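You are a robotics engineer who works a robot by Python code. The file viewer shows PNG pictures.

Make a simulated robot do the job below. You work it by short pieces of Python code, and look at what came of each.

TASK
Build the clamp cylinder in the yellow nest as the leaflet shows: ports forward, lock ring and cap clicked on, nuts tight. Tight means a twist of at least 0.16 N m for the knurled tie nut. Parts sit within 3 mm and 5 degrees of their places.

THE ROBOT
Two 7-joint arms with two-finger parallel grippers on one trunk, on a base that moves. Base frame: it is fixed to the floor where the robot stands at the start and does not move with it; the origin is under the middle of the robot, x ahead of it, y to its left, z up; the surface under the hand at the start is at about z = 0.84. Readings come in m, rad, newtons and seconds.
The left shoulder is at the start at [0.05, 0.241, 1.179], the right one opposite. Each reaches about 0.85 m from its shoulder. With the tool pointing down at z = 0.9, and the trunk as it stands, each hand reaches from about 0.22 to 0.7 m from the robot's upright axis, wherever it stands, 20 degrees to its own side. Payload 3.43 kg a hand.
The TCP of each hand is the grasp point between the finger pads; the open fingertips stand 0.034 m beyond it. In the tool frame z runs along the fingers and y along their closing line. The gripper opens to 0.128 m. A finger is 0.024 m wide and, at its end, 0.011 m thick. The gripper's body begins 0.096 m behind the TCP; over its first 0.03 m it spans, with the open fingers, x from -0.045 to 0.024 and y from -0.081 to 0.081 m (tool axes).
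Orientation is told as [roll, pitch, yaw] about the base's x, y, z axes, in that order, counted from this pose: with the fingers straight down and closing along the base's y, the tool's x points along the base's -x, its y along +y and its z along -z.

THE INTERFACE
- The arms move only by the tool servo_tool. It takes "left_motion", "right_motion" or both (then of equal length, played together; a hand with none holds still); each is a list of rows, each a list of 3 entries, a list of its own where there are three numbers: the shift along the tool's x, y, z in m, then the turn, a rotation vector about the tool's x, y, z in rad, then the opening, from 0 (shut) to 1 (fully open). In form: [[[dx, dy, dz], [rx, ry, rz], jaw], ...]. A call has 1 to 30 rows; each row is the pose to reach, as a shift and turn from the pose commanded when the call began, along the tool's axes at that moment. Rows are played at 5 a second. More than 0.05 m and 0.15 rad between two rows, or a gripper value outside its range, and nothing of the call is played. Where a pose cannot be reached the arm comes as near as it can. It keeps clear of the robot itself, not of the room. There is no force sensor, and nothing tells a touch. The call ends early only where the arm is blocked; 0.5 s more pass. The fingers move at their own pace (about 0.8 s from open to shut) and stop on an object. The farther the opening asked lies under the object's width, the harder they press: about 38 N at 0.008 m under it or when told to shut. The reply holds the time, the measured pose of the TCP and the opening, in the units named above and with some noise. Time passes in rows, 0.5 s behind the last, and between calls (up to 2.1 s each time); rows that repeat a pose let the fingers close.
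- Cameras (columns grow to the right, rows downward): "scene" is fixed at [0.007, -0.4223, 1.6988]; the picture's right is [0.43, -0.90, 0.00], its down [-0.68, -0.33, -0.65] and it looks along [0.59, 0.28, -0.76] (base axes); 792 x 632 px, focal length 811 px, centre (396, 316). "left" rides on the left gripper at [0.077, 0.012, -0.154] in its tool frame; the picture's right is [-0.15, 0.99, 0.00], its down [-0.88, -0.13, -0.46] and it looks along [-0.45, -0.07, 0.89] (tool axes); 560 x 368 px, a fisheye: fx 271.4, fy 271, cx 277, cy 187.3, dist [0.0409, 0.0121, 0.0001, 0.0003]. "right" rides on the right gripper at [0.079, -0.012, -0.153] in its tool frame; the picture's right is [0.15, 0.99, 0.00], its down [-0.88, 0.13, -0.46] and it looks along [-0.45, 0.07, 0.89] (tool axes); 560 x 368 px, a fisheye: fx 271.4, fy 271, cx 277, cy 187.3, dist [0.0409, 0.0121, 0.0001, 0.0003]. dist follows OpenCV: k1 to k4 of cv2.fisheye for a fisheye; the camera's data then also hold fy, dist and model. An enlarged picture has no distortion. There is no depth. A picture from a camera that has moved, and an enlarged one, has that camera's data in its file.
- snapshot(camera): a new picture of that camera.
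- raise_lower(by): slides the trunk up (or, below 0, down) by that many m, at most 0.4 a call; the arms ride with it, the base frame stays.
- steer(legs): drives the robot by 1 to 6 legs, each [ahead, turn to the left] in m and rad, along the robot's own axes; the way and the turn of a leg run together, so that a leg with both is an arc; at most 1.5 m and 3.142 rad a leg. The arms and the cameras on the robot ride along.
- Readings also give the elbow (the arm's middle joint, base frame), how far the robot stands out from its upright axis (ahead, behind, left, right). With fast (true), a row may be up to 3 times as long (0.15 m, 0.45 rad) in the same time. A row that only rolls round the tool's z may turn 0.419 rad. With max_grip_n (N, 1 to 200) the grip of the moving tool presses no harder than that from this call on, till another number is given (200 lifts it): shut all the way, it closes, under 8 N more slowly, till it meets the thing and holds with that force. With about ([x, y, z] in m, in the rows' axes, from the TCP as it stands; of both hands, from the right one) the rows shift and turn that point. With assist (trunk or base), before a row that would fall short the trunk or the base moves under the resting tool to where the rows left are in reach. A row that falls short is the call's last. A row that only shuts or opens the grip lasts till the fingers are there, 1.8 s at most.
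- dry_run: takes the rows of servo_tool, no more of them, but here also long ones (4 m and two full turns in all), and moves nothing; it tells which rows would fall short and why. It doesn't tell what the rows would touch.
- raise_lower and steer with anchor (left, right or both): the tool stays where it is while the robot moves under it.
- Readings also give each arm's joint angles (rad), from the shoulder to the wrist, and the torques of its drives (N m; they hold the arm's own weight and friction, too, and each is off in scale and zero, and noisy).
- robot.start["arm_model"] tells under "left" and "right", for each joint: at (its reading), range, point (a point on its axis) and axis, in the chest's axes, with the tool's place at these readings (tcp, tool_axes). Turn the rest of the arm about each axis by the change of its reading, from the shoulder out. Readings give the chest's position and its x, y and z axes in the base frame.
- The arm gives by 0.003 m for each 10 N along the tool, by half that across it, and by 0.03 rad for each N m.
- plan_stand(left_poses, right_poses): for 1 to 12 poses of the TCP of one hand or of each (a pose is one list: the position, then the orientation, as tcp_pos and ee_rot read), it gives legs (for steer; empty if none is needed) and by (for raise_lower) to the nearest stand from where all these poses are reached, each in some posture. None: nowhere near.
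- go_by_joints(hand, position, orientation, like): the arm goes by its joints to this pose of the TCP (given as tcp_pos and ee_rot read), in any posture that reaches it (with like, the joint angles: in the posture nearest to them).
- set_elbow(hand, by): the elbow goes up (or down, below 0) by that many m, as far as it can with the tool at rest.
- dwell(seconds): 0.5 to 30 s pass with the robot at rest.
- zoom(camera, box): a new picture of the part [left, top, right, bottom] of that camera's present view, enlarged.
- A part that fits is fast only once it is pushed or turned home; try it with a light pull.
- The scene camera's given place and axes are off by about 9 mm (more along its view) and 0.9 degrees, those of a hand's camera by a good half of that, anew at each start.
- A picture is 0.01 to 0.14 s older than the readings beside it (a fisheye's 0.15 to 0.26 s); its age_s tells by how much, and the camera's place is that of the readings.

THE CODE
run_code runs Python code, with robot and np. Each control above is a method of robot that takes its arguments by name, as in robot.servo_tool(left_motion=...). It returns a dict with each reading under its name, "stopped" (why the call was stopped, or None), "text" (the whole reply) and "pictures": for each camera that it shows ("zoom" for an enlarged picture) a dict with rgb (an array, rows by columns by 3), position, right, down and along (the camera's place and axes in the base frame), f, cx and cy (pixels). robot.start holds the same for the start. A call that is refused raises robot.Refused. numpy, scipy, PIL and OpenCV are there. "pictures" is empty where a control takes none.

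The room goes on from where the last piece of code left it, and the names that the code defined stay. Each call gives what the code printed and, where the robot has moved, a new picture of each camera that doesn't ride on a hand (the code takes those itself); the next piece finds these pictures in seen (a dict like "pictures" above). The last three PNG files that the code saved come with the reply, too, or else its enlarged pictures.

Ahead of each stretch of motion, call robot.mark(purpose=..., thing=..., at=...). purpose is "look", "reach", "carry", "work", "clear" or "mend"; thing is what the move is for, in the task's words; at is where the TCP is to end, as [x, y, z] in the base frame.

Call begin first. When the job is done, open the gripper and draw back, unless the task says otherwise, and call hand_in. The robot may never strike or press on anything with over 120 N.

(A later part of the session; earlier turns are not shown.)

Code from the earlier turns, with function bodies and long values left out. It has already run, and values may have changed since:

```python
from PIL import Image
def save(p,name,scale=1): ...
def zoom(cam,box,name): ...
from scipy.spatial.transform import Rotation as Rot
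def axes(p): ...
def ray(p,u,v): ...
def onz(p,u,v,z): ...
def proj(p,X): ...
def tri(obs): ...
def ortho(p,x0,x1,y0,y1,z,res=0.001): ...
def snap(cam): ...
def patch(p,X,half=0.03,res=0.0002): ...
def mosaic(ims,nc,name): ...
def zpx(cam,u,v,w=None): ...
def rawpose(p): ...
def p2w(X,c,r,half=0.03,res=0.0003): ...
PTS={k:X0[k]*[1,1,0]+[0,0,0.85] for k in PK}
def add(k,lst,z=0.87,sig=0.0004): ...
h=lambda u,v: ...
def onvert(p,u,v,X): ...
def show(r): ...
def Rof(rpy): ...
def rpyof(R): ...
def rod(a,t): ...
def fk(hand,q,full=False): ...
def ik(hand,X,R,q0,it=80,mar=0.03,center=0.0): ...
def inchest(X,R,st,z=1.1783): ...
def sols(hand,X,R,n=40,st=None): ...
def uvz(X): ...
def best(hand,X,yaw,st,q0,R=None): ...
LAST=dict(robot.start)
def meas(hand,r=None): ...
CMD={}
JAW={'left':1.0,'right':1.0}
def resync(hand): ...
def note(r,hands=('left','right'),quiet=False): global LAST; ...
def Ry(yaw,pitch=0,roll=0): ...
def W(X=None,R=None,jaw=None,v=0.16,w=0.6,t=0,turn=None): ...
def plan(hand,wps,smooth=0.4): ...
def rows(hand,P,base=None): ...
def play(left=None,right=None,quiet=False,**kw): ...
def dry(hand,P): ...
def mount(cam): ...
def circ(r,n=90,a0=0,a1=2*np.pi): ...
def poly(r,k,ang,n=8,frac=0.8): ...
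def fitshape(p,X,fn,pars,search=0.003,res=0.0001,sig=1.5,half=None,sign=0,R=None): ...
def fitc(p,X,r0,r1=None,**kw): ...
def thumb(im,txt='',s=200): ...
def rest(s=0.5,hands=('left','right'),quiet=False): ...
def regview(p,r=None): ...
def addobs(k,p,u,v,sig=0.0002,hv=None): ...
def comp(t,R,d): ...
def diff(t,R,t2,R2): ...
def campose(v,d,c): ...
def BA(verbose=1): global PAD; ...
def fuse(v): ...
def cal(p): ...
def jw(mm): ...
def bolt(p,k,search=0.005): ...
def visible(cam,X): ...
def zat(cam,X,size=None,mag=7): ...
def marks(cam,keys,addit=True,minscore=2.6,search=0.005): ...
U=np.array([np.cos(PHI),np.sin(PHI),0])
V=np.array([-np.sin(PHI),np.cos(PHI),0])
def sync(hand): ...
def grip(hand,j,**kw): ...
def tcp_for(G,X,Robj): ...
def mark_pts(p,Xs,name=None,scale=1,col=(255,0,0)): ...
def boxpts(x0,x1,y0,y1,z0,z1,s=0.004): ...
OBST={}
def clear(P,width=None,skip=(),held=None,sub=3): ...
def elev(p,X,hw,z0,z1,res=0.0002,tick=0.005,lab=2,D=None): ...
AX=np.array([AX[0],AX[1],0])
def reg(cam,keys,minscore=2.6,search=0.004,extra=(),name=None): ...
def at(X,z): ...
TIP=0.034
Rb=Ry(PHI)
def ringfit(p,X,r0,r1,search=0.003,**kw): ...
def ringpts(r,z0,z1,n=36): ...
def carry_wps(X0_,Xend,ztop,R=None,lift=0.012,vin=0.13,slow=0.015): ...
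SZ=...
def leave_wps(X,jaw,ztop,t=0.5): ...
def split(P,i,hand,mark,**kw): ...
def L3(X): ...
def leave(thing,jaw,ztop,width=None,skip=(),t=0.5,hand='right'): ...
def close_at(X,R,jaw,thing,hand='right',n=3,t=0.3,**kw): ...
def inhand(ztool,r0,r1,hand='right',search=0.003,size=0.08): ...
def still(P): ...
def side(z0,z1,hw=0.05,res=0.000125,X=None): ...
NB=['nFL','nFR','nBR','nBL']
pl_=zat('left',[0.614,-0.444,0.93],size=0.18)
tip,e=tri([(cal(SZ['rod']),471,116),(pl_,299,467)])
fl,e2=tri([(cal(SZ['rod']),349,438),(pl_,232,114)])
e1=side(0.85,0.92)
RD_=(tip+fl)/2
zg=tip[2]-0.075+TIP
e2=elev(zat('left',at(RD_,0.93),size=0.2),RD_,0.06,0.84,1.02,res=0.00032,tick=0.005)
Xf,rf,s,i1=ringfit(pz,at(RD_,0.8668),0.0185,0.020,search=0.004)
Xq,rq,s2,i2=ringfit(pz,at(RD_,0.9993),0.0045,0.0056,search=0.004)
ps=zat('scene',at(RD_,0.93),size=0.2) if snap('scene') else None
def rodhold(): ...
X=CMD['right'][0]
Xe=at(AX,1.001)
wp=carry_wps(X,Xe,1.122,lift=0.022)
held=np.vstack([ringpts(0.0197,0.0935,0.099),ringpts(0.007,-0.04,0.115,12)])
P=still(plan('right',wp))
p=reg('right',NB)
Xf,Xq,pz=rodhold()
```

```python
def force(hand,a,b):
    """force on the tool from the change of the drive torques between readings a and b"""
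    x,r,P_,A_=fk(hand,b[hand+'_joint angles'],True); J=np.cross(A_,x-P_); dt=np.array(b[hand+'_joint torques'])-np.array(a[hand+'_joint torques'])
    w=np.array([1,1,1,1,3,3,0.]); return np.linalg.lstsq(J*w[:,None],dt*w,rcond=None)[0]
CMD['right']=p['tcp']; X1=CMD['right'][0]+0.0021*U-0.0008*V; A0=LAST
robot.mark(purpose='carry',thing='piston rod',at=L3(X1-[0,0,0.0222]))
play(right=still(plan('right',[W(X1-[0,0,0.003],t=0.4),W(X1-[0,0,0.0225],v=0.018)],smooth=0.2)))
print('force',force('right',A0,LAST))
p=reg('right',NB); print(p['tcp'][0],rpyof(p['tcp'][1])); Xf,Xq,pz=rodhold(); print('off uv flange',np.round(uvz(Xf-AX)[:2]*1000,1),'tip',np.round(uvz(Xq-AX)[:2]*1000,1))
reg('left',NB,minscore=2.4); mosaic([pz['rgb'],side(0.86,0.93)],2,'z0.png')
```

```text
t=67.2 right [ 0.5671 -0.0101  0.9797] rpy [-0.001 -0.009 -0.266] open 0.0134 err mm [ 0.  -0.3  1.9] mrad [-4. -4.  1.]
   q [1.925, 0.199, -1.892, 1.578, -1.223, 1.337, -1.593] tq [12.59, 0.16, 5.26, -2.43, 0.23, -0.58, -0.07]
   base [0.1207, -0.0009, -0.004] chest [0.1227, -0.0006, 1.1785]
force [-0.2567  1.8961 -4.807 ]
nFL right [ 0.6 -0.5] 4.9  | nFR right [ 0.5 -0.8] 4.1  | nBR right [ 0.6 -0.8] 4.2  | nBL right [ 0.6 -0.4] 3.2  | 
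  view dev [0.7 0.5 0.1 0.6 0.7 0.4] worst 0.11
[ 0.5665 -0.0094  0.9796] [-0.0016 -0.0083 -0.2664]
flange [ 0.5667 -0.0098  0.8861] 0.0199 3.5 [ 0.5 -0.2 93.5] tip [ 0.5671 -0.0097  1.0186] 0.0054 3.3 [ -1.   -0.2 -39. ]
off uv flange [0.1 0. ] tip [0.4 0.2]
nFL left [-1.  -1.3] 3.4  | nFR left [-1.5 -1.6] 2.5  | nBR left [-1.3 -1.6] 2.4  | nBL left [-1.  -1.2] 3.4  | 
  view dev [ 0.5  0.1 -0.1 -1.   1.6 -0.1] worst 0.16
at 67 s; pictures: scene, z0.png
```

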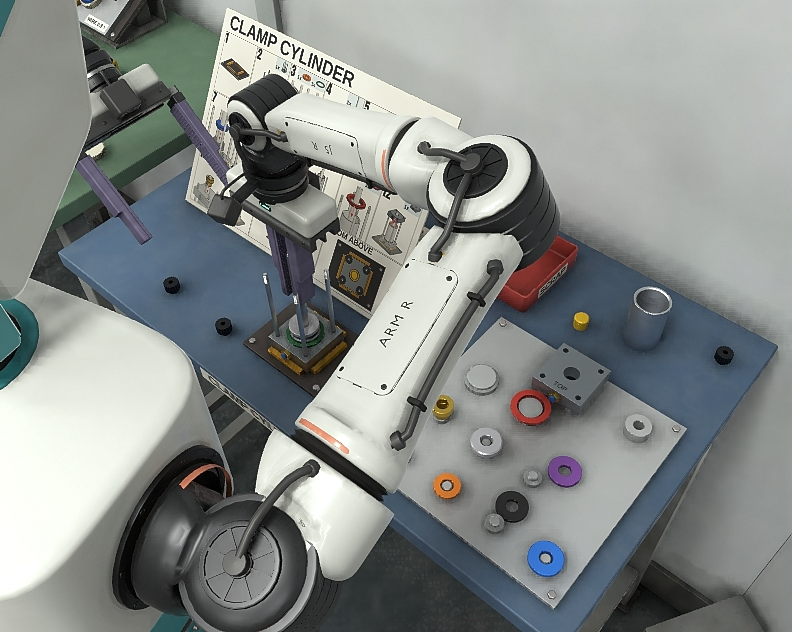

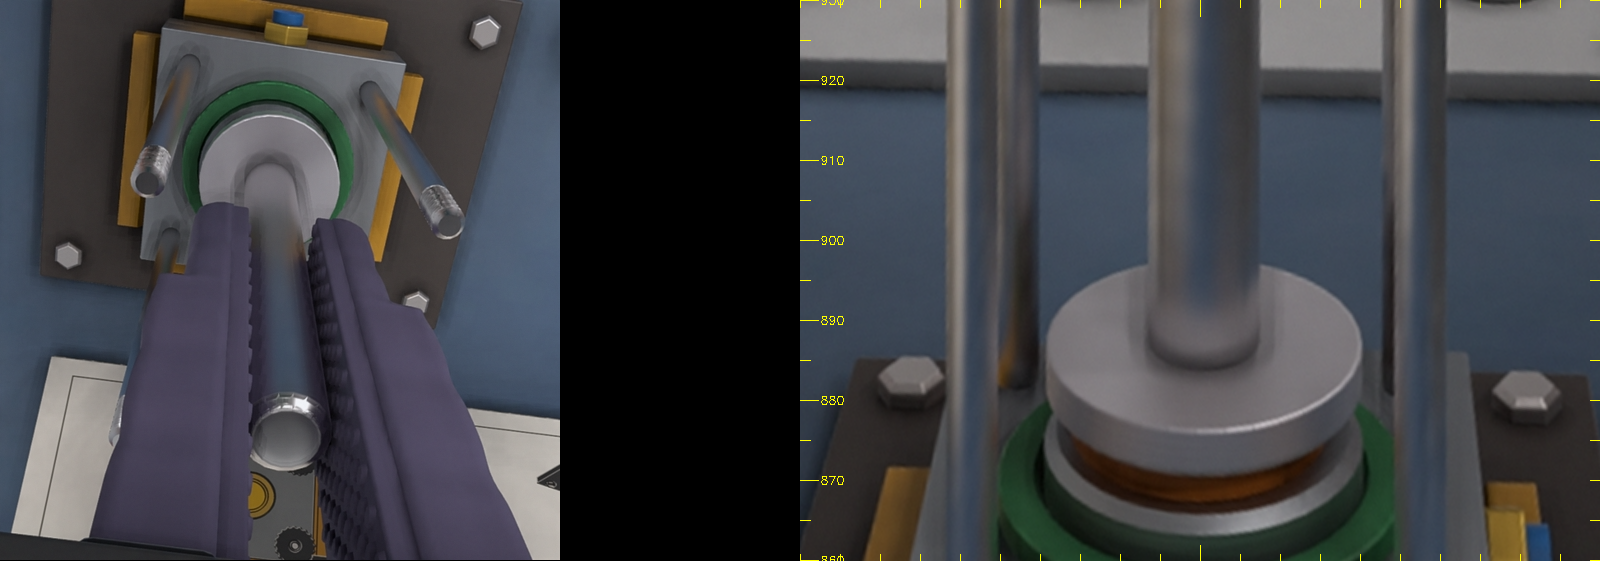

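```python
CMD['right']=(p['tcp'][0]-[0,0,0.0012],p['tcp'][1])
leave('piston rod',jw(30),1.068)
OBST['rod']=(AX[0],AX[1],0.007,1.0195)
reg('left',NB,minscore=2.4); e1=side(0.97,1.04)
p=reg('right',NB); pz=zat('right',at(AX,1.0),size=0.09); Xq,rq,s2,i2=ringfit(pz,at(AX,1.019),0.0050,0.0056); print('tip',Xq,rq,s2,np.round(uvz(Xq-AX)[:2]*1000,1)); i1=pz['rgb']
CMD['right']=p['tcp']
TRAY=['tFL','tFR','peg1','peg2','peg3']
def reach(thing,G,zend,jaw,R=None,zmid=None,w=0.72,check=0.003,dryrun=False):
    X,R0=CMD['right']; R=Rb if R is None else R; robot.mark(purpose='reach',thing=thing,at=L3(at(G,zend)))
    d=at(G-X,0); n=d/np.linalg.norm(d); f=min(0.35,0.075/np.linalg.norm(d)); Rm=R0@Rot.from_rotvec(f*Rot.from_matrix(R0.T@R).as_rotvec()).as_matrix()
    P=still(plan('right',[W(X+f*d+[0,0,0.004],Rm,(JAW['right']+jaw)/2,v=0.2,w=w),W(at(G,zmid or zend+0.07),R,jaw,v=0.22,w=w),W(at(G,zend+0.014),v=0.14),W(at(G,zend),v=0.045)]))
    assert clear(P)>check
    if dryrun: dry('right',P)
    return play(right=P)
G=PTS['purple']; reach('purple ring',G,0.886,jw(49))
p=reg('right',TRAY); print(p['tcp'][0],rpyof(p['tcp'][1])); pz=zat('right',G,size=0.08); Xc,r_,s,im=ringfit(pz,at(G,0.8527),0.0188,0.020); print(Xc,r_,s)
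mosaic([i1,e1,pz['rgb'],im],2,'z0.png')
```

```text
clearance mm: {'tie-1-1': (10.7, 1.3), 'tie-1+1': (10.9, 1.3), 'tie+1-1': (11.1, 4.0), 'tie+1+1': (10.9, 3.3)} rows 8
t=69.8 right [ 0.5667 -0.0095  1.0675] rpy [ 0.003 -0.006 -0.269] open 0.0292 err mm [ 0.2 -0.1 -0.5] mrad [ 5.  1. -3.]
   q [2.051, 0.204, -1.796, 1.497, -1.098, 1.496, -1.653] tq [13.5, 0.89, 5.21, -3.32, 0.0, -0.1, -0.04]
   base [0.1207, -0.0009, -0.004] chest [0.1222, -0.0013, 1.1782]
nFL left [-0.7 -0.8] 3.5  | nFR left [-1.  -1.2] 2.5  | nBR left [-1.  -1.1] 2.5  | nBL left [-0.6 -0.9] 3.3  | 
  view dev [ 0.3 -0.  -0.  -0.5  1.3 -0.3] worst 0.16
nFL right [-0.3  0.4] 5.0  | nFR right [-0.6  0.1] 4.1  | nBR right [-0.4 -0.1] 4.1  | nBL right [-0.4  0.3] 3.3  | 
  view dev [-0.7  0.5 -0.2  1.6  0.5 -0.6] worst 0.16
tip [ 0.5675 -0.0099  1.019 ] 0.005600000000000002 3.6635443535453165 [0.8 0.2]
clearance mm: {'rod': (14.8, 0.0), 'table': (12.0, 14.0)} rows 16
t=73.0 right [ 0.522  -0.3829  0.8849] rpy [-0.005 -0.002 -0.265] open 0.0484 err mm [-0.9 -1.2 -1.1] mrad [-5. -1.  4.]
   q [1.941, 1.272, -2.178, 1.927, -1.562, 1.3, -2.257] tq [9.2, -3.19, 5.74, -0.4, -0.06, -0.13, -0.01]
   base [0.1207, -0.0009, -0.004] chest [0.1232, -0.0003, 1.1737]
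tFL right [-0.8 -1.7] 4.9  | peg1 right [-0.6 -1.7] 1.8 skip | peg2 right [-0.1 -0.4] 2.5 skip | peg3 right [-0.9 -0.2] 3.1  | 
  view dev [-0.9  0.4 -1.4 -1.3  2.   0.3] worst 0.2
[ 0.523  -0.3827  0.8863] [-0.0037  0.     -0.2653]
[ 0.5223 -0.382   0.8527] 0.019399999999999997 2.464496097074407
at 73 s; pictures: scene, z0.png
```

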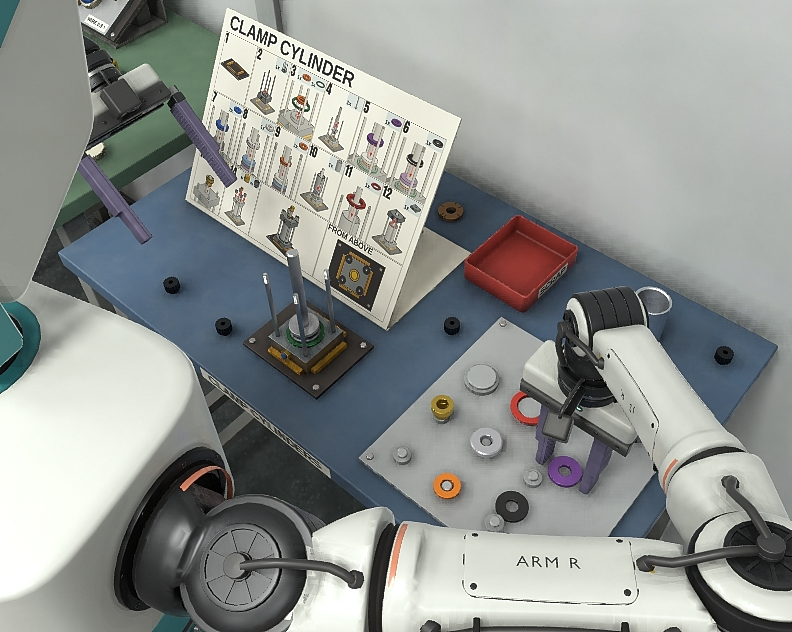

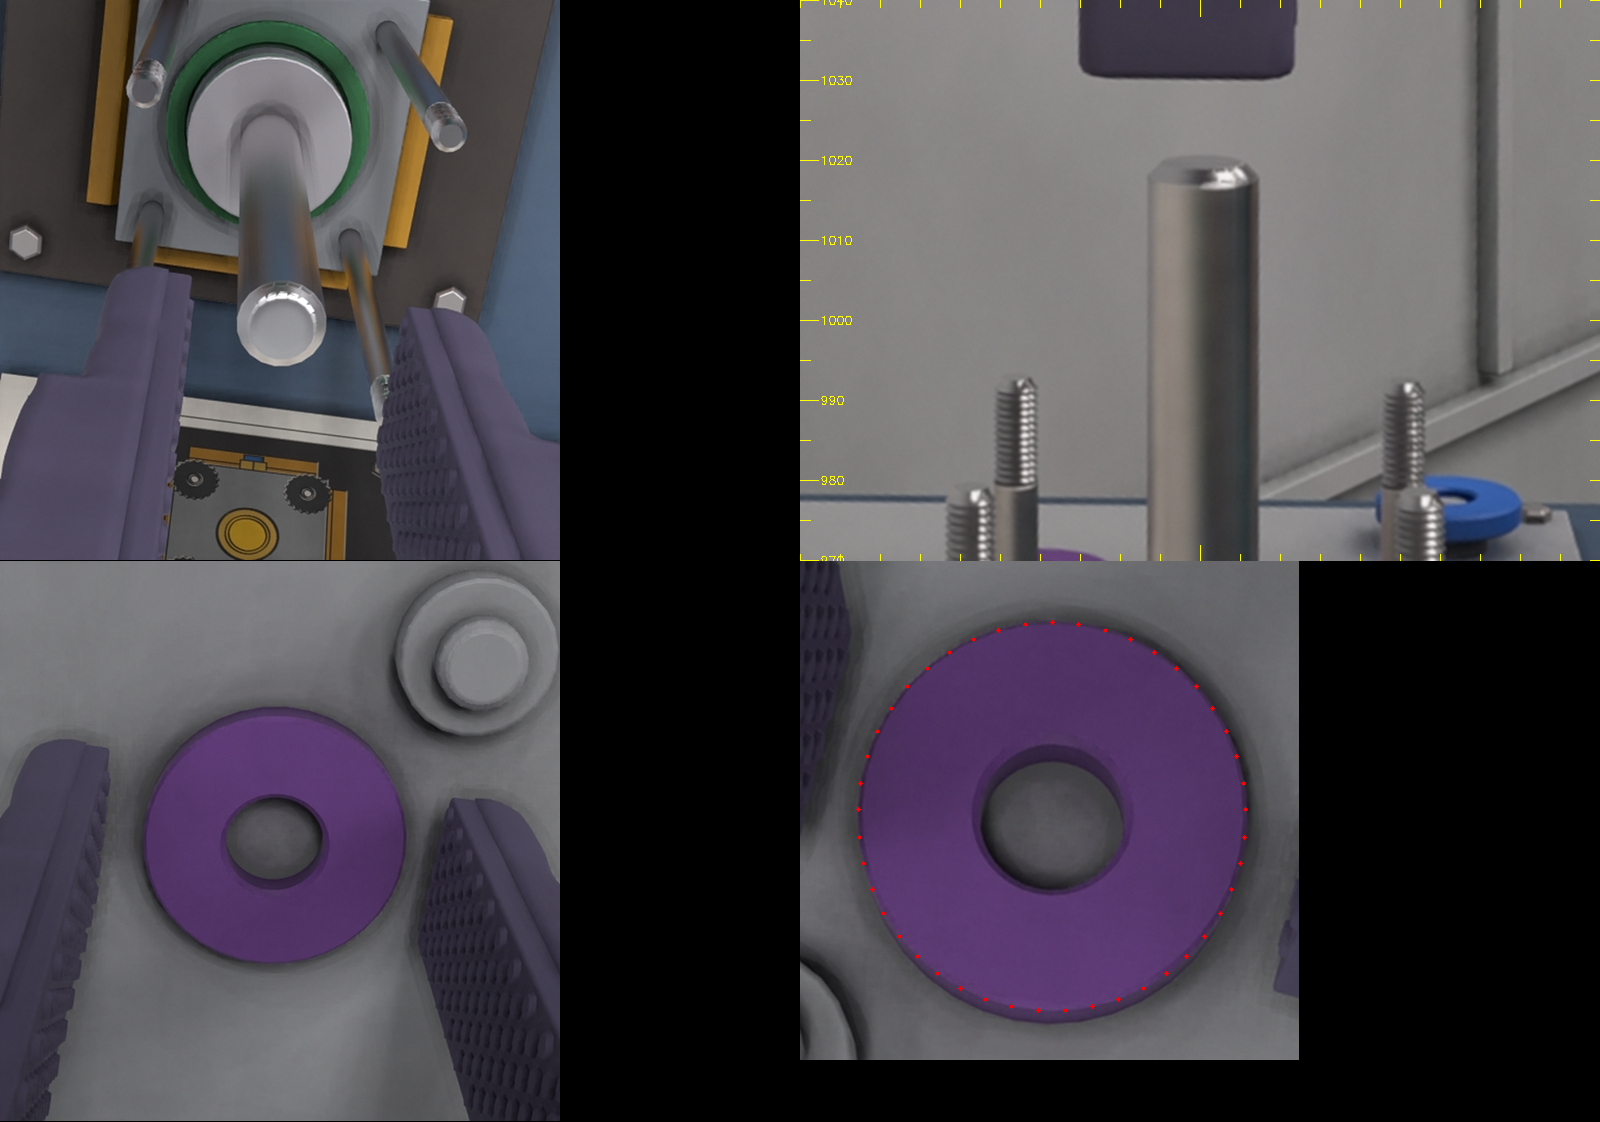

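```python
AX=AX-0.0003*U; OBST['rod']=(AX[0],AX[1],0.007,1.020)
def carry(thing,zend,ztop,width,held,zfinal,gx=0,R=None,lift=0.012,skip=(),target=None,w=0.72,check=0.003):
    X,R0=CMD['right']; R=Rb if R is None else R; T_=AX if target is None else target; Xe=at(T_,zend)-R@[gx,0,0]; robot.mark(purpose='carry',thing=thing,at=L3(at(Xe,zfinal)))
    d=at(Xe-X,0); n=d/np.linalg.norm(d); Rm=R0@Rot.from_rotvec(0.85*Rot.from_matrix(R0.T@R).as_rotvec()).as_matrix()
    wp=[W(X+[0,0,lift],v=0.05),W(X+[0,0,max(0.045,lift+0.02)],v=0.16),W(at(Xe-n*0.085,ztop),Rm,v=0.22,w=w),W(at(Xe-n*0.01,ztop),R,v=0.16,w=w),W(at(Xe,ztop-0.006),v=0.06)]
    if ztop-zend>0.03: wp.append(W(Xe+[0,0,0.012],v=0.12))
    P=still(plan('right',wp+[W(Xe,v=0.04)])); assert clear(P,width,skip=skip,held=held)>check
    return play(right=P)
def hover_check(ztool,r0,r1,z0,z1,size=0.08):
    p=reg('right',NB,minscore=3.0); print('tcp',p['tcp'][0],rpyof(p['tcp'][1]))
    Xc,g,pz,im=inhand(ztool,r0,r1,size=size); print('off uv',np.round(uvz(Xc-AX)[:2]*1000,1))
    reg('left',NB,minscore=2.4); mosaic([pz['rgb'],side(z0,z1)],2,'z0.png'); return p,Xc,g,pz
CMD['right']=p['tcp']
close_at(at(Xc,0.8817),Rb,jw(43),'purple ring')
Xc,g,pz,im=inhand(0.029,0.0188,0.020); assert 0.035<LAST['right_opening']<0.040
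carry('purple ring',1.061,1.075,0.038,ringpts(0.0197,0.029,0.036),0.9255,gx=g[0])
p,Xc,g,pz=hover_check(0.029,0.0188,0.020,0.99,1.06)
```

```text
t=74.6 right [ 0.521  -0.3818  0.8816] rpy [ 0.     0.003 -0.273] open 0.0382 err mm [-1.3  0.2 -0.1] mrad [ 1.  3. -4.]
   q [1.927, 1.271, -2.18, 1.925, -1.564, 1.286, -2.248] tq [9.25, -3.52, 5.73, -0.72, 0.03, -0.06, -0.05]
   base [0.1207, -0.0009, -0.004] chest [0.1232, -0.0003, 1.1737]
held [ 0.5225 -0.3826  0.8522] r 0.0195 score 2.4 in tool mm [-1.4 -0.4 29. ]
clearance mm: {'rod': (12.4, 16.0), 'table': (8.0, 0.0)} rows 18
t=78.3 right [ 0.5645 -0.0092  1.0624] rpy [ 0.     0.003 -0.273] open 0.0382 err mm [-0.5  0.2  1.4] mrad [ 1.  3. -4.]
   q [2.042, 0.204, -1.799, 1.506, -1.1, 1.487, -1.641] tq [13.91, 1.85, 5.41, -2.98, -0.01, -0.14, -0.02]
   base [0.1207, -0.0009, -0.004] chest [0.1215, -0.0009, 1.1789]
nFL right [-1.3 -0.4] 5.0  | nFR right [-1.4 -0.3] 4.0  | nBR right [-1.5 -0.3] 4.1  | nBL right [-1.6 -0.4] 2.2 skip | 
  view dev [-1.5  0.5 -0.2 -0.8 -1.5  0.3] worst 0.1
tcp [ 0.5661 -0.0091  1.0626] [ 0.0008  0.0015 -0.2733]
held [ 0.5674 -0.0097  1.0336] r 0.0197 score 3.0 in tool mm [-1.5 -0.2 29. ]
off uv [1.1 0.3]
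nFL left [0.1 0.1] 3.6  | nFR left [-0.1 -0.2] 2.6  | nBR left [-0.2 -0.5] 2.3 skip | nBL left [-0.  -0.2] 3.4  | 
  view dev [ 0.2  0.   0.  -0.4  1.2 -0.2] worst 0.08
at 78 s; pictures: scene, z0.png
```

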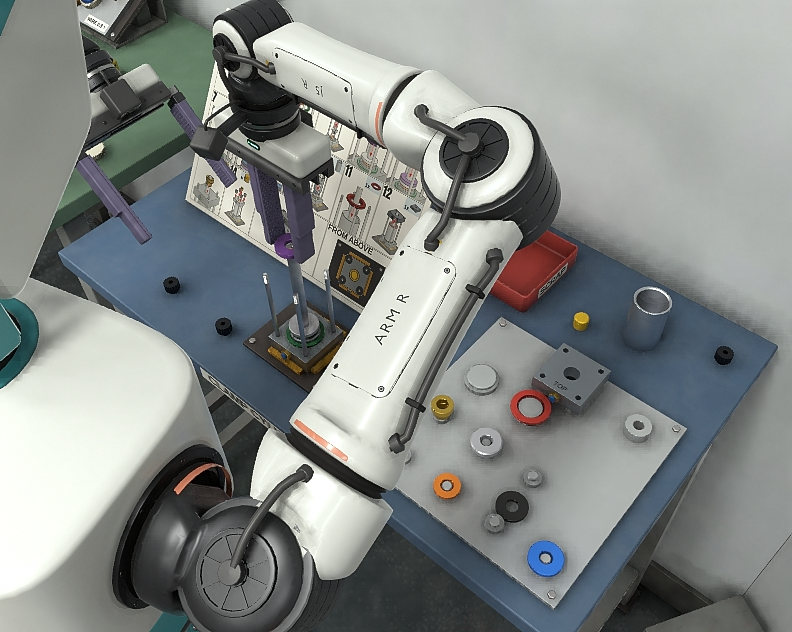

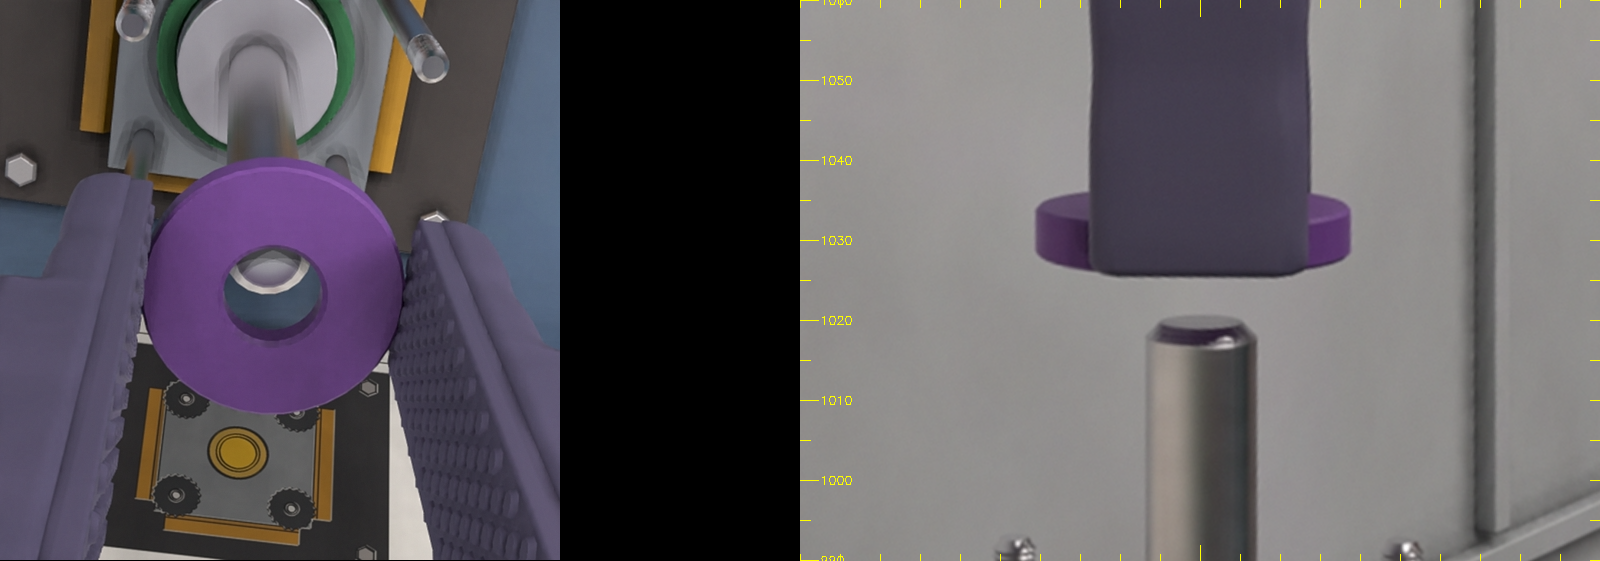

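```python
def adopt(p,hand='right',k=0.6):
    R0=CMD[hand][1]; CMD[hand]=(p['tcp'][0],R0@Rot.from_rotvec(k*Rot.from_matrix(R0.T@p['tcp'][1]).as_rotvec()).as_matrix())
def slide(thing,du,dv,zend,entry=0.02,v=0.1,vend=0.03,zfin=0.008):
    X=CMD['right'][0]; X1=X+du*U+dv*V; robot.mark(purpose='carry',thing=thing,at=L3(at(X1,zend))); A0=LAST
    wp=[W(X1-[0,0,0.002],t=0.3),W(X1-[0,0,entry],v=0.025)]
    if X1[2]-entry>zend+zfin: wp.append(W(at(X1,zend+zfin),v=v))
    play(right=still(plan('right',wp+[W(at(X1,zend),v=vend)],smooth=0.3))); print('force',np.round(force('right',A0,LAST),1))
adopt(p); slide('purple ring',-0.0011,-0.0003,0.925)
p,Xc,g,pz=hover_check(0.029,0.0188,0.020,0.86,0.93)
Image.fromarray(side(0.98,1.05)).save('z1.png')
```

```text
t=81.4 right [ 0.5641 -0.0094  0.9241] rpy [ 0.     0.003 -0.273] open 0.0382 err mm [-0.8 -0.3 -0.9] mrad [ 0.  2. -1.]
   q [1.836, 0.183, -1.958, 1.588, -1.299, 1.239, -1.562] tq [14.5, 0.71, 5.47, -1.83, 0.04, -0.11, -0.03]
   base [0.1207, -0.0009, -0.004] chest [0.1215, -0.0009, 1.1792]
force [-1.   0.3  0.8]
nFL right [-0.3 -0.3] 5.0  | nFR right [-0.5 -0.5] 4.4  | nBR right [-0.5 -0.6] 4.3  | nBL right [-3.  -1.8] 0.9 skip | 
  view dev [-0.1  0.5 -0.1  0.9 -0.5 -0.3] worst 0.09
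tcp [ 0.5644 -0.009   0.9242] [-0.0009  0.0025 -0.2727]
held [ 0.5647 -0.0098  0.8952] r 0.02 score 2.4 in tool mm [-0.6 -0.6 29. ]
off uv [-1.5 -0.5]
nFL left [-0.1 -0. ] 3.5  | nFR left [-0.1 -0.1] 2.8  | nBR left [-0.2 -0.2] 2.6  | nBL left [ 0.  -0.2] 3.5  | 
  view dev [ 0.2  0.   0.  -0.5  1.2 -0.3] worst 0.13
at 81 s; pictures: scene, z0.png, z1.png
```

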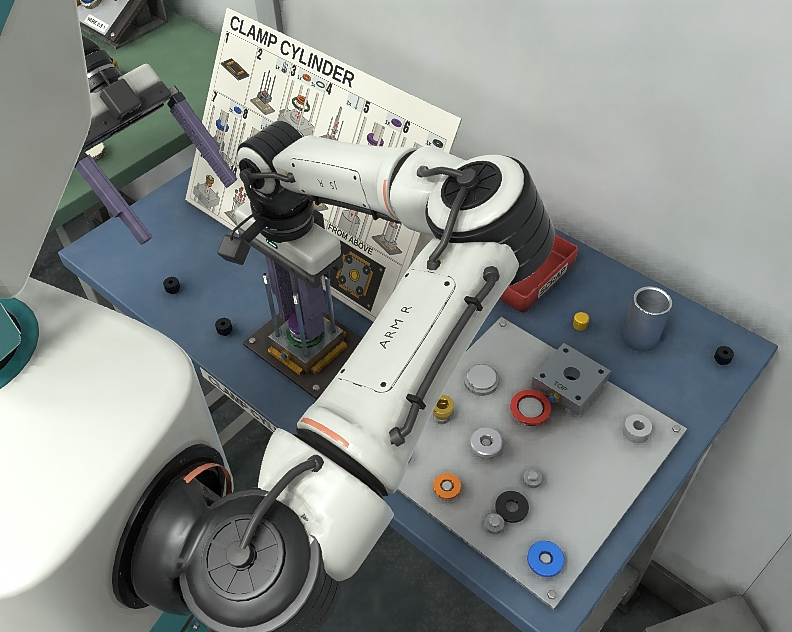

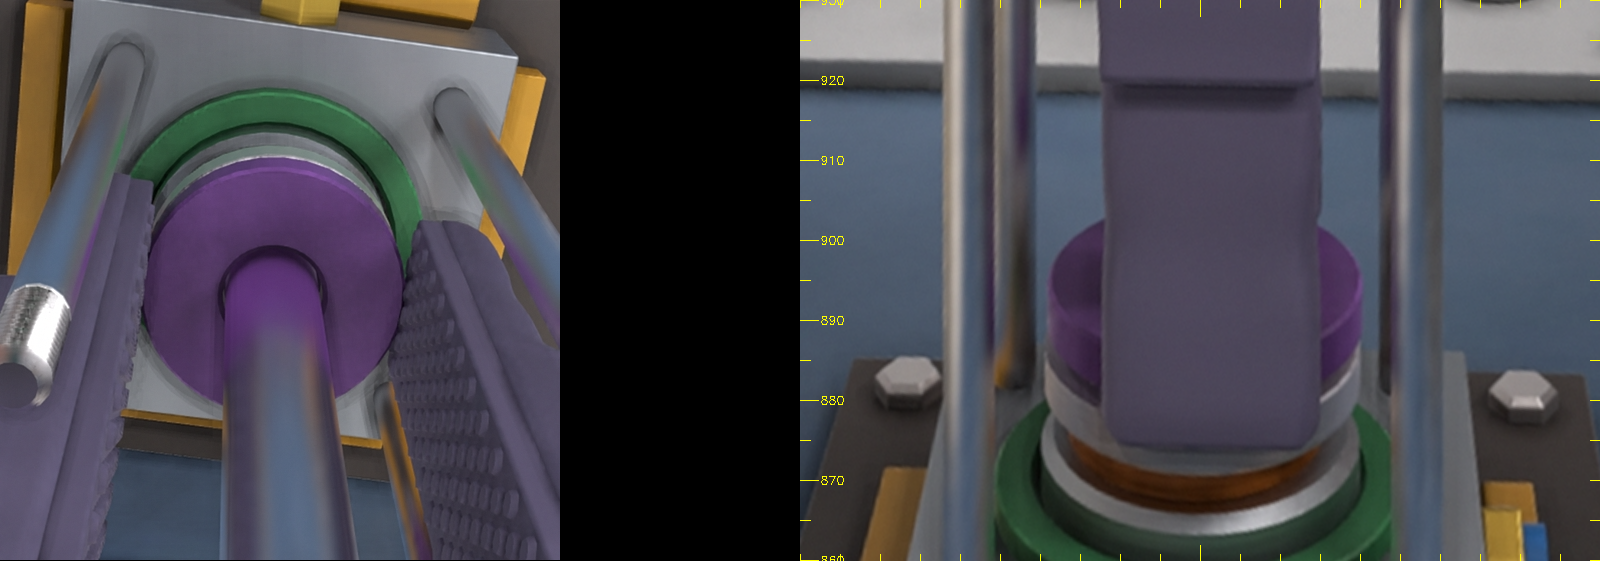

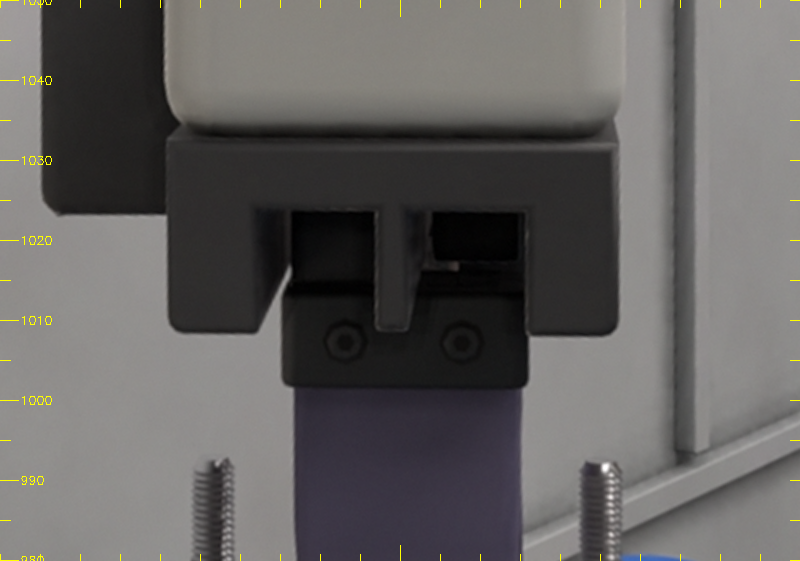

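```python
adopt(p); leave('purple ring',jw(47),1.068,skip=('rod',))
p=reg('right',NB,minscore=3); adopt(p); reg('left',NB,minscore=2.4); e1=side(0.86,0.93); i1=zat('right',at(AX,0.9),size=0.08)['rgb']
G=PTS['black']; reach('black ring',G,0.885,jw(48))
p=reg('right',TRAY,minscore=2.4); print(p['tcp'][0],rpyof(p['tcp'][1])); pz=zat('right',G,size=0.08); Xc,r_,s,im=ringfit(pz,at(G,0.8502),0.018,0.020); print(Xc,r_,s)
mosaic([i1,e1,pz['rgb'],im],2,'z0.png')
```

```text
clearance mm: {'tie-1-1': (8.3, 3.0), 'tie-1+1': (8.8, 2.0), 'tie+1-1': (13.6, 1.3), 'tie+1+1': (13.1, 1.3)} rows 10
t=83.9 right [ 0.5648 -0.0096  1.0669] rpy [ 0.001  0.003 -0.273] open 0.0469 err mm [ 0.4 -0.6 -1.1] mrad [ 2.  1. -1.]
   q [2.059, 0.206, -1.799, 1.504, -1.084, 1.492, -1.646] tq [14.63, 0.9, 5.41, -3.59, 0.13, 0.02, -0.09]
   base [0.1207, -0.0009, -0.004] chest [0.1229, 0.001, 1.1768]
nFL right [ 0.6 -0.6] 4.9  | nFR right [ 0.4 -0.7] 4.1  | nBR right [ 0.4 -0.6] 4.3  | nBL right [ 0.5 -0.7] 4.2  | 
  view dev [ 0.2  0.5 -0.2 -0.7 -0.1  0.6] worst 0.1
nFL left [-0.7 -0.1] 3.5  | nFR left [-0.9 -0.3] 2.5  | nBR left [-1.  -0.2] 2.4 skip | nBL left [-0.7 -0.2] 3.3  | 
  view dev [-0.   0.1  0.  -0.3  1.1 -0.2] worst 0.05
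clearance mm: {'rod': (14.1, 0.3), 'table': (11.0, 14.0)} rows 16
t=87.4 right [ 0.455  -0.3424  0.8854] rpy [ 0.001  0.002 -0.265] open 0.0469 err mm [ 0.3 -0.6  0.4] mrad [1. 2. 4.]
   q [1.894, 1.396, -2.131, 2.222, -1.674, 1.344, -2.056] tq [6.73, -3.09, 4.97, -0.06, -0.06, -0.15, -0.09]
   base [0.1207, -0.0009, -0.004] chest [0.1216, 0.0001, 1.1785]
tFL right [-1.4  1.3] 3.4  | tFR right [ 0.5 -0.8] 3.3  | peg1 right [-0.9  1.1] 2.4 skip | peg2 right [0.3 0.1] 2.9  | peg3 right [0.8 0.7] 3.0  | 
  view dev [-0.1 -0.9  0.8 -1.   0.3  3.2] worst 0.64
[ 0.4549 -0.3433  0.8846] [ 0.002   0.0023 -0.2682]
[ 0.4548 -0.3417  0.8502] 0.018899999999999993 2.945154777288261
at 87 s; pictures: scene, z0.png
```

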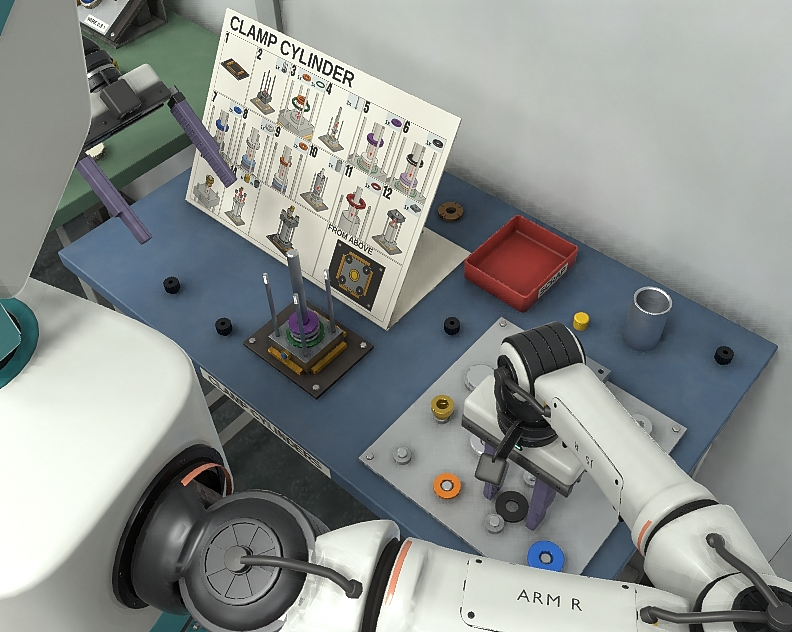

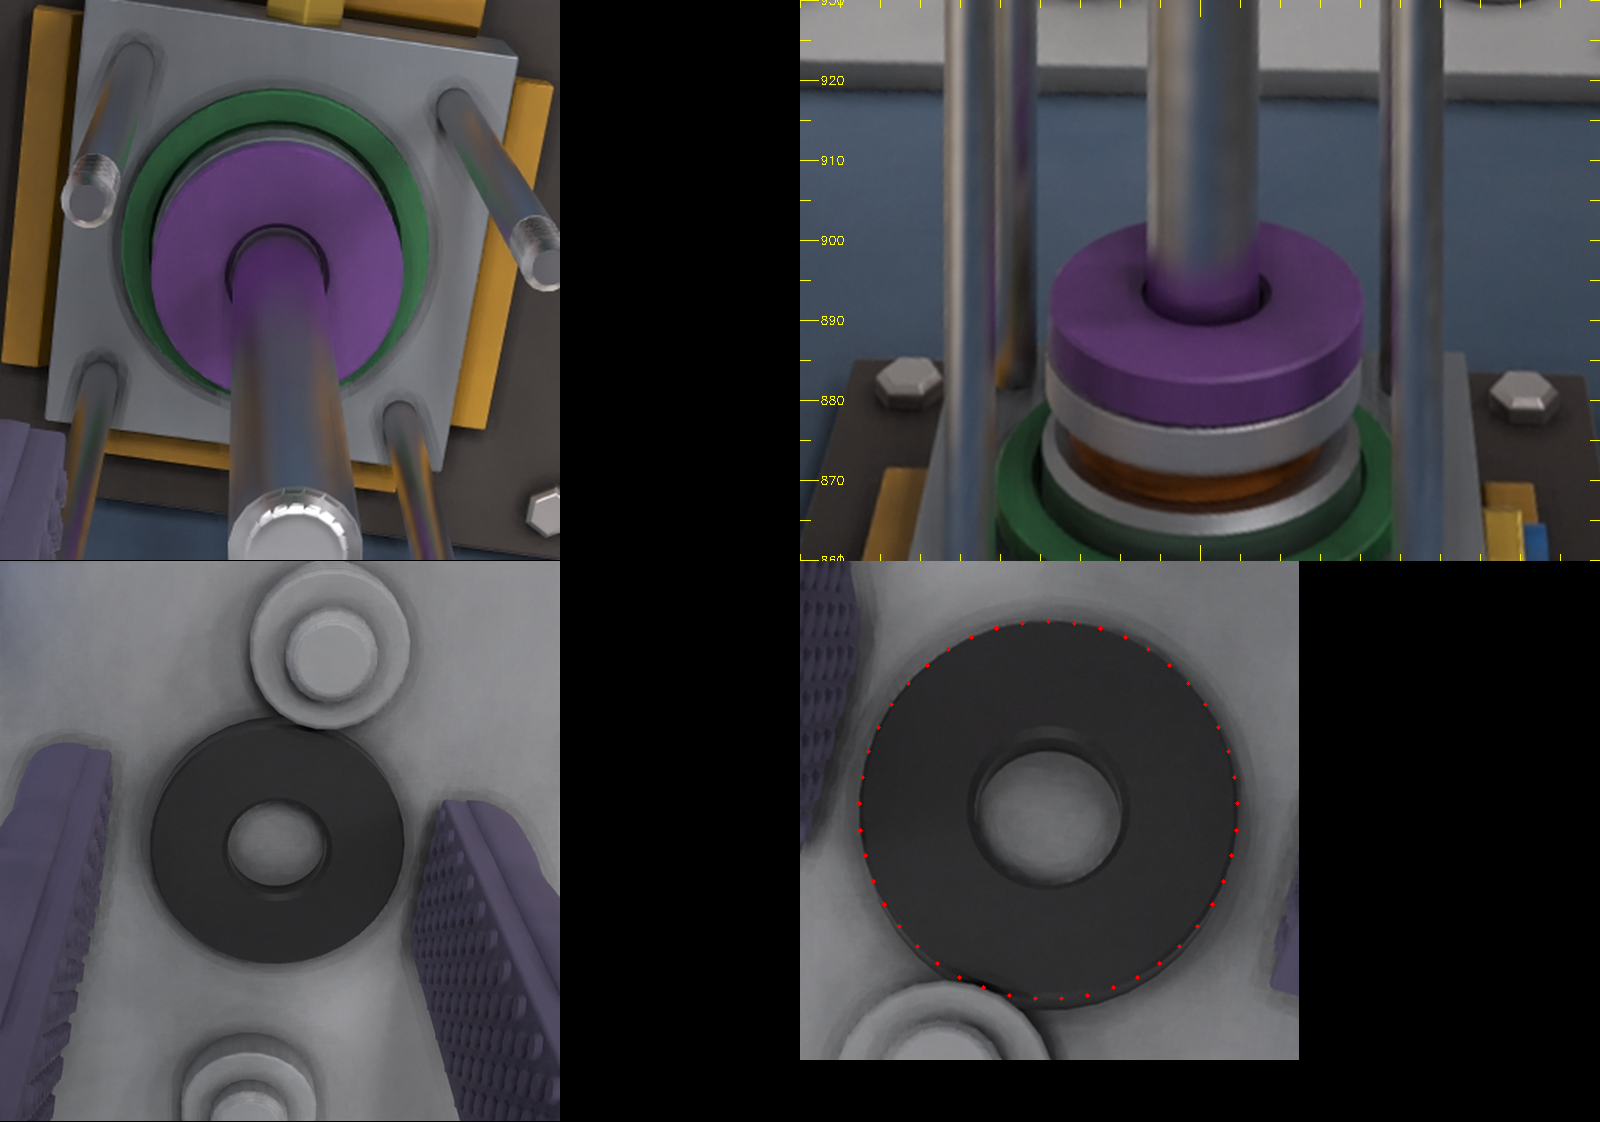

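```python
adopt(p)
close_at(at(Xc,0.8802),Rb,jw(42),'black ring')
Xc,g,pz,im=inhand(0.030,0.0184,0.0194); i1=pz['rgb']; assert 0.034<LAST['right_opening']<0.040
carry('black ring',1.060,1.075,0.037,ringpts(0.019,0.030,0.035),0.927,gx=g[0])
p,Xc,g,pz=hover_check(0.030,0.0184,0.0194,0.99,1.06)
```

```text
t=89.1 right [ 0.4554 -0.3416  0.8802] rpy [ 0.     0.002 -0.264] open 0.0364 err mm [0.6 0.1 0. ] mrad [1. 2. 5.]
   q [1.88, 1.388, -2.135, 2.222, -1.682, 1.332, -2.047] tq [7.45, -2.5, 5.11, 0.07, 0.05, -0.07, -0.05]
   base [0.1207, -0.0009, -0.004] chest [0.1216, 0.0001, 1.1785]
held [ 0.4554 -0.3417  0.8507] r 0.0189 score 2.5 in tool mm [-0.  -0.3 30. ]
clearance mm: {'rod': (13.0, 15.0), 'table': (7.7, 0.0)} rows 17
t=92.6 right [ 0.5661 -0.0086  1.0603] rpy [ 0.     0.002 -0.265] open 0.0364 err mm [-0.2  1.1  0.3] mrad [1. 2. 4.]
   q [2.016, 0.208, -1.766, 1.503, -1.129, 1.511, -1.641] tq [13.75, 0.68, 5.66, -3.29, 0.08, -0.1, -0.08]
   base [0.1207, -0.0009, -0.004] chest [0.1221, 0.0, 1.1769]
nFL right [-0.3 -0.6] 5.1  | nFR right [-0.5 -0.3] 4.0  | nBR right [-0.7 -0.3] 4.1  | nBL right [-1.9 -0.3] 1.8 skip | 
  view dev [-0.2  0.3 -0.5  0.3  0.2 -0.5] worst 0.14
tcp [ 0.5664 -0.0084  1.0608] [-0.0003  0.0022 -0.2645]
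held [ 0.5656 -0.0087  1.0308] r 0.0192 score 3.0 in tool mm [ 0.6 -0.5 30. ]
off uv [-1.   0.8]
nFL left [-0.9 -0.6] 3.5  | nFR left [-1.1 -1.1] 2.6  | nBR left [-1. -1.] 2.4  | nBL left [-0.7 -0.7] 3.4  | 
  view dev [ 0.2  0.   0.  -0.6  1.4 -0.2] worst 0.16
at 93 s; pictures: scene, z0.png
```

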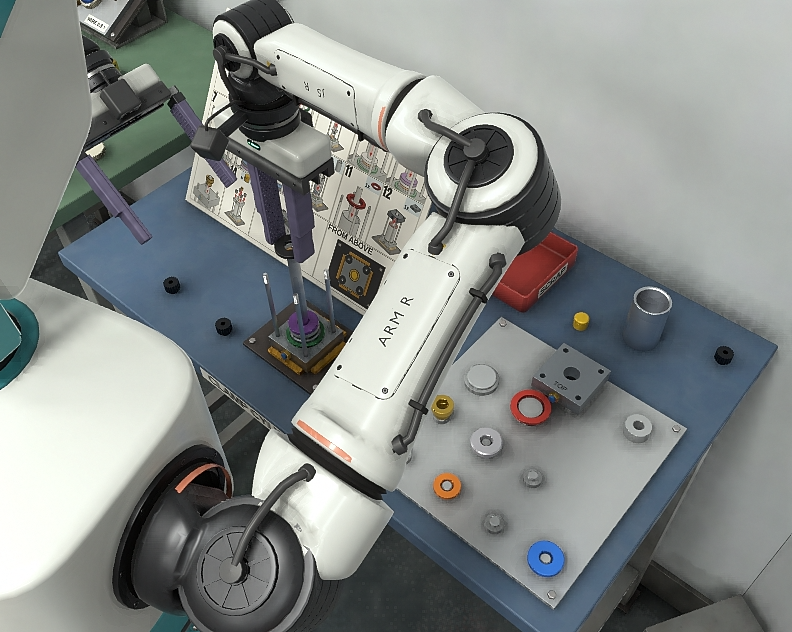

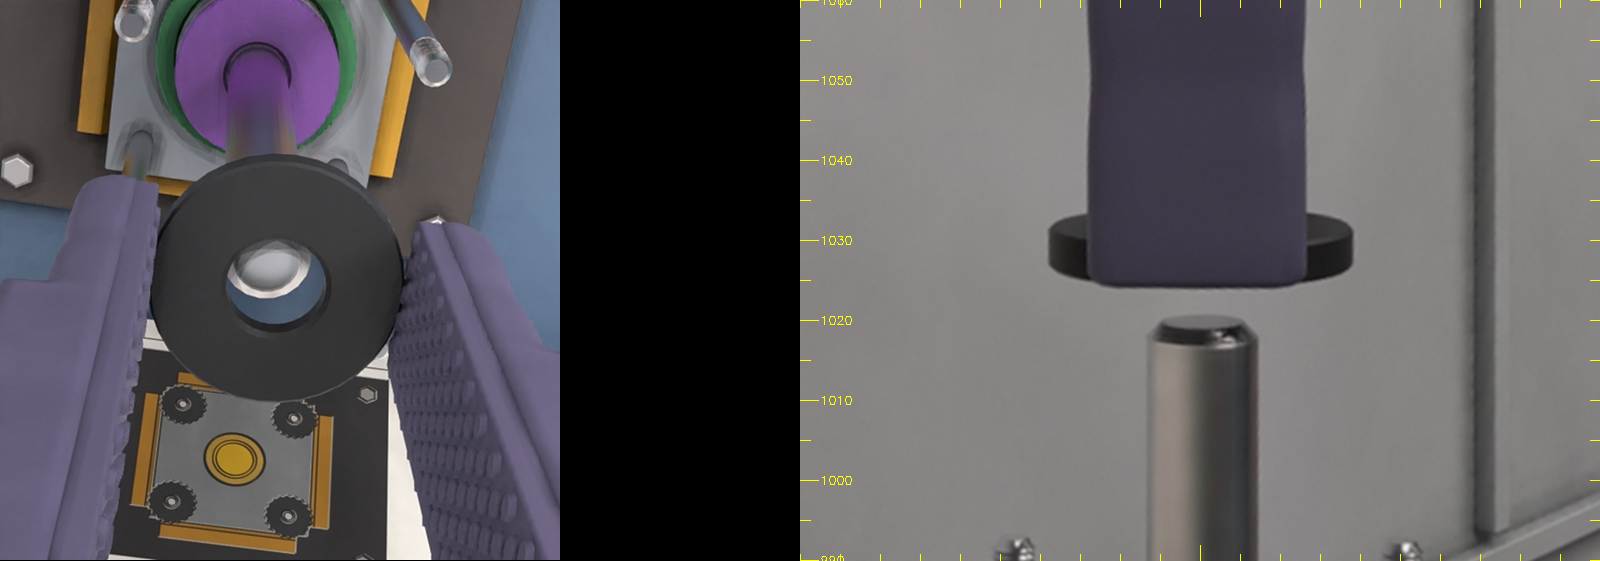

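```python
adopt(p,k=1); slide('black ring',0.0,-0.0008,0.9272)
p,Xc,g,pz=hover_check(0.030,0.0184,0.0194,0.86,0.93)
```

```text
t=95.8 right [ 0.5665 -0.0107  0.9272] rpy [ 0.     0.002 -0.265] open 0.0364 err mm [ 0.3 -1.5  0. ] mrad [ 0. -0. -0.]
   q [1.817, 0.194, -1.918, 1.58, -1.319, 1.279, -1.574] tq [12.74, -0.21, 4.53, -1.75, -0.11, -0.34, -0.01]
   base [0.1207, -0.0009, -0.004] chest [0.1217, -0.0001, 1.1774]
force [ 0.2  0.9 -4. ]
nFL right [-0.  -0.7] 5.0  | nFR right [ 0.  -0.4] 4.0  | nBR right [-0.4  0.3] 4.5  | nBL right [ 1.4 -2.2] 0.9 skip | 
  view dev [ 0.2  1.1 -1.3  0.9 -1.  -0.3] worst 0.31
tcp [ 0.5666 -0.0095  0.9285] [-0.0009  0.001  -0.2647]
held [ 0.5659 -0.0097  0.8985] r 0.0193 score 2.4 in tool mm [ 0.6 -0.3 30. ]
off uv [-0.5 -0.1]
nFL left [-0.9 -0.6] 3.5  | nFR left [-1.1 -1.1] 2.6  | nBR left [-1.1 -1. ] 2.6  | nBL left [-0.7 -0.7] 3.5  | 
  view dev [ 0.2  0.1  0.  -0.8  1.4 -0. ] worst 0.17
at 96 s; pictures: scene, z0.png
```

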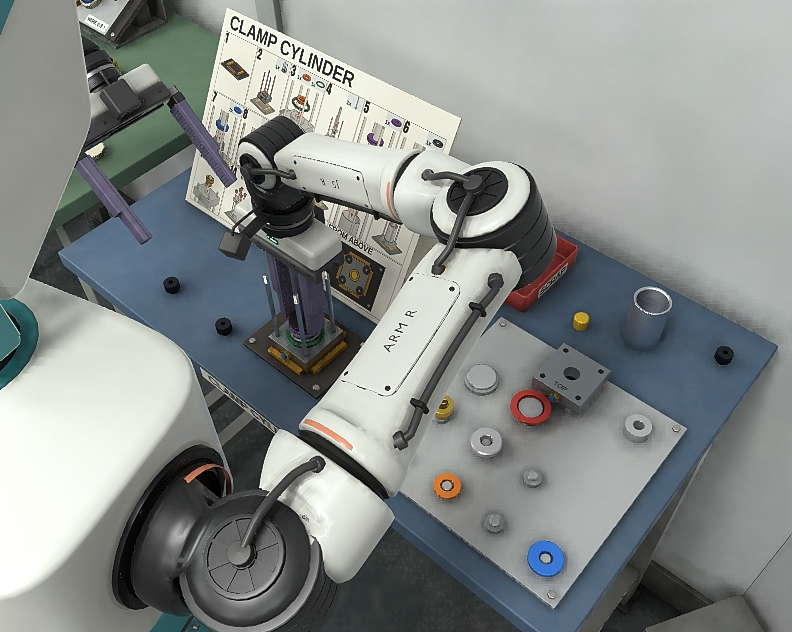

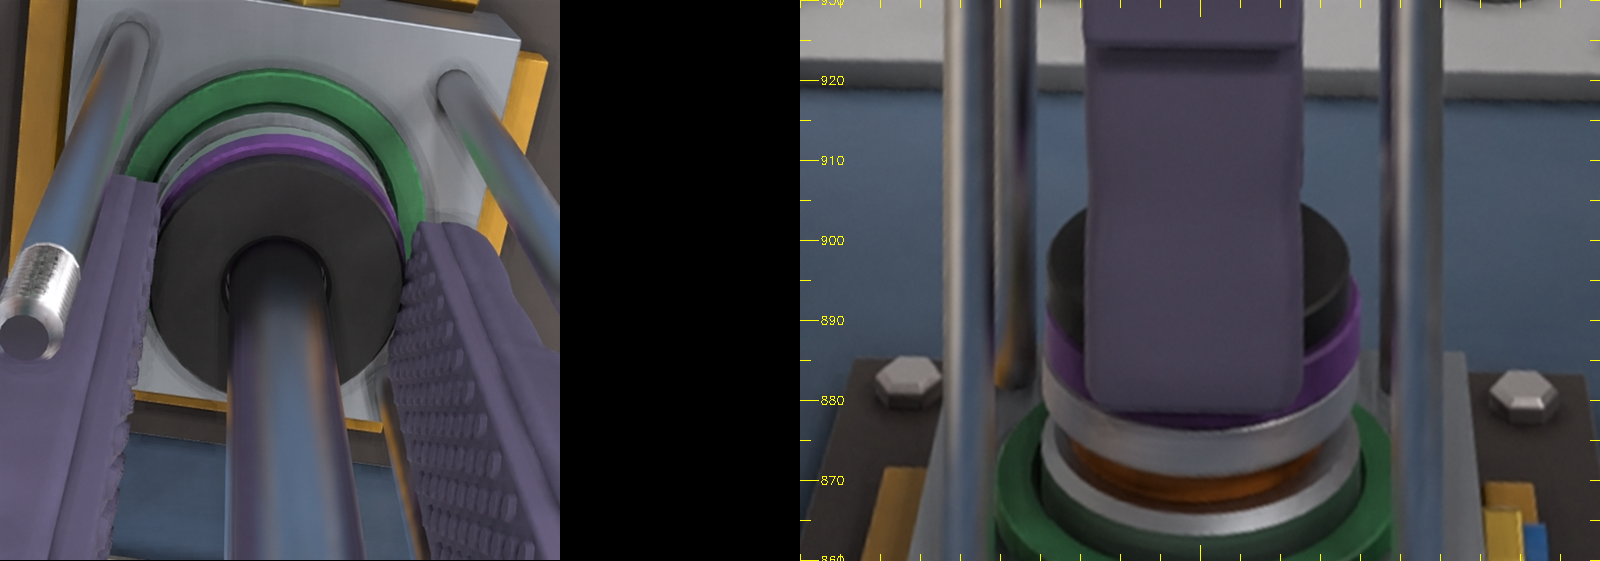

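```python
leave('black ring',jw(46),1.068,skip=('rod',))
p=reg('right',NB,minscore=3); adopt(p); reg('left',NB,minscore=2.4); e1=side(0.86,0.93); i1=zat('right',at(AX,0.9),size=0.08)['rgb']
G=PTS['blue']; e2=elev(zat('left',G,mag=8),G,0.04,0.835,0.885,res=0.0001)
reach('blue ring',G,0.892,jw(51),dryrun=True)
p=reg('right',TRAY,minscore=2.4); print(p['tcp'][0],rpyof(p['tcp'][1])); pz=zat('right',G,size=0.08); Xc,r_,s,im=ringfit(pz,at(G,0.859),0.019,0.021); print(Xc,r_,s)
mosaic([i1,e1,pz['rgb'],e2],2,'z0.png')
```

```text
clearance mm: {'tie-1-1': (10.3, 4.0), 'tie-1+1': (10.4, 1.7), 'tie+1-1': (11.5, 2.0), 'tie+1+1': (11.5, 1.3)} rows 10
t=98.2 right [ 0.5641 -0.0092  1.0693] rpy [ 0.     0.    -0.264] open 0.0455 err mm [-2.1 -0.   1.3] mrad [-0. -2.  1.]
   q [2.023, 0.209, -1.756, 1.499, -1.122, 1.525, -1.642] tq [14.1, 1.71, 5.46, -3.17, 0.04, -0.05, -0.04]
   base [0.1207, -0.0009, -0.004] chest [0.1222, 0.0006, 1.1791]
nFL right [-0.4 -0.1] 4.9  | nFR right [-0.8 -0.8] 4.1  | nBR right [-0.3 -1.1] 4.4  | nBL right [ 0.1 -0.1] 4.5  | 
  view dev [-1.3  0.8  2.3  0.6 -0.3 -0.6] worst 0.28
nFL left [-0.7 -0.6] 3.5  | nFR left [-1. -1.] 2.7  | nBR left [-1. -1.] 2.5  | nBL left [-0.7 -0.7] 3.4  | 
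  view dev [ 0.2  0.  -0.1 -0.5  1.3 -0.3] worst 0.17
clearance mm: {'rod': (14.1, 0.3), 'table': (18.0, 15.0)} rows 17
every row is in reach
t=101.7 right [ 0.4068 -0.3965  0.8933] rpy [ 0.001 -0.001 -0.278] open 0.0507 err mm [-0.9  0.5  1.3] mrad [ 1. -1. -9.]
   q [1.901, 1.714, -2.061, 2.304, -1.714, 1.48, -2.258] tq [4.05, -3.1, 5.01, 0.64, -0.03, -0.07, -0.02]
   base [0.1207, -0.0009, -0.004] chest [0.1224, -0.0004, 1.1757]
tFL right [ 1.1 -0.2] 2.7  | tFR right [ 1.6 -0.1] 3.3  | peg1 right [ 0.8 -0.4] 2.1 skip | peg2 right [ 1.1 -0.1] 3.0  | peg3 right [-3.1 -3.4] 1.2 skip | 
  view dev [ 1.2 -0.3  0.   0.   0.9 -0.5] worst 0.32
[ 0.4055 -0.3964  0.8933] [ 0.001  -0.0001 -0.2775]
[ 0.4074 -0.3967  0.859 ] 0.019599999999999996 2.9445203231308
at 102 s; pictures: scene, z0.png
```

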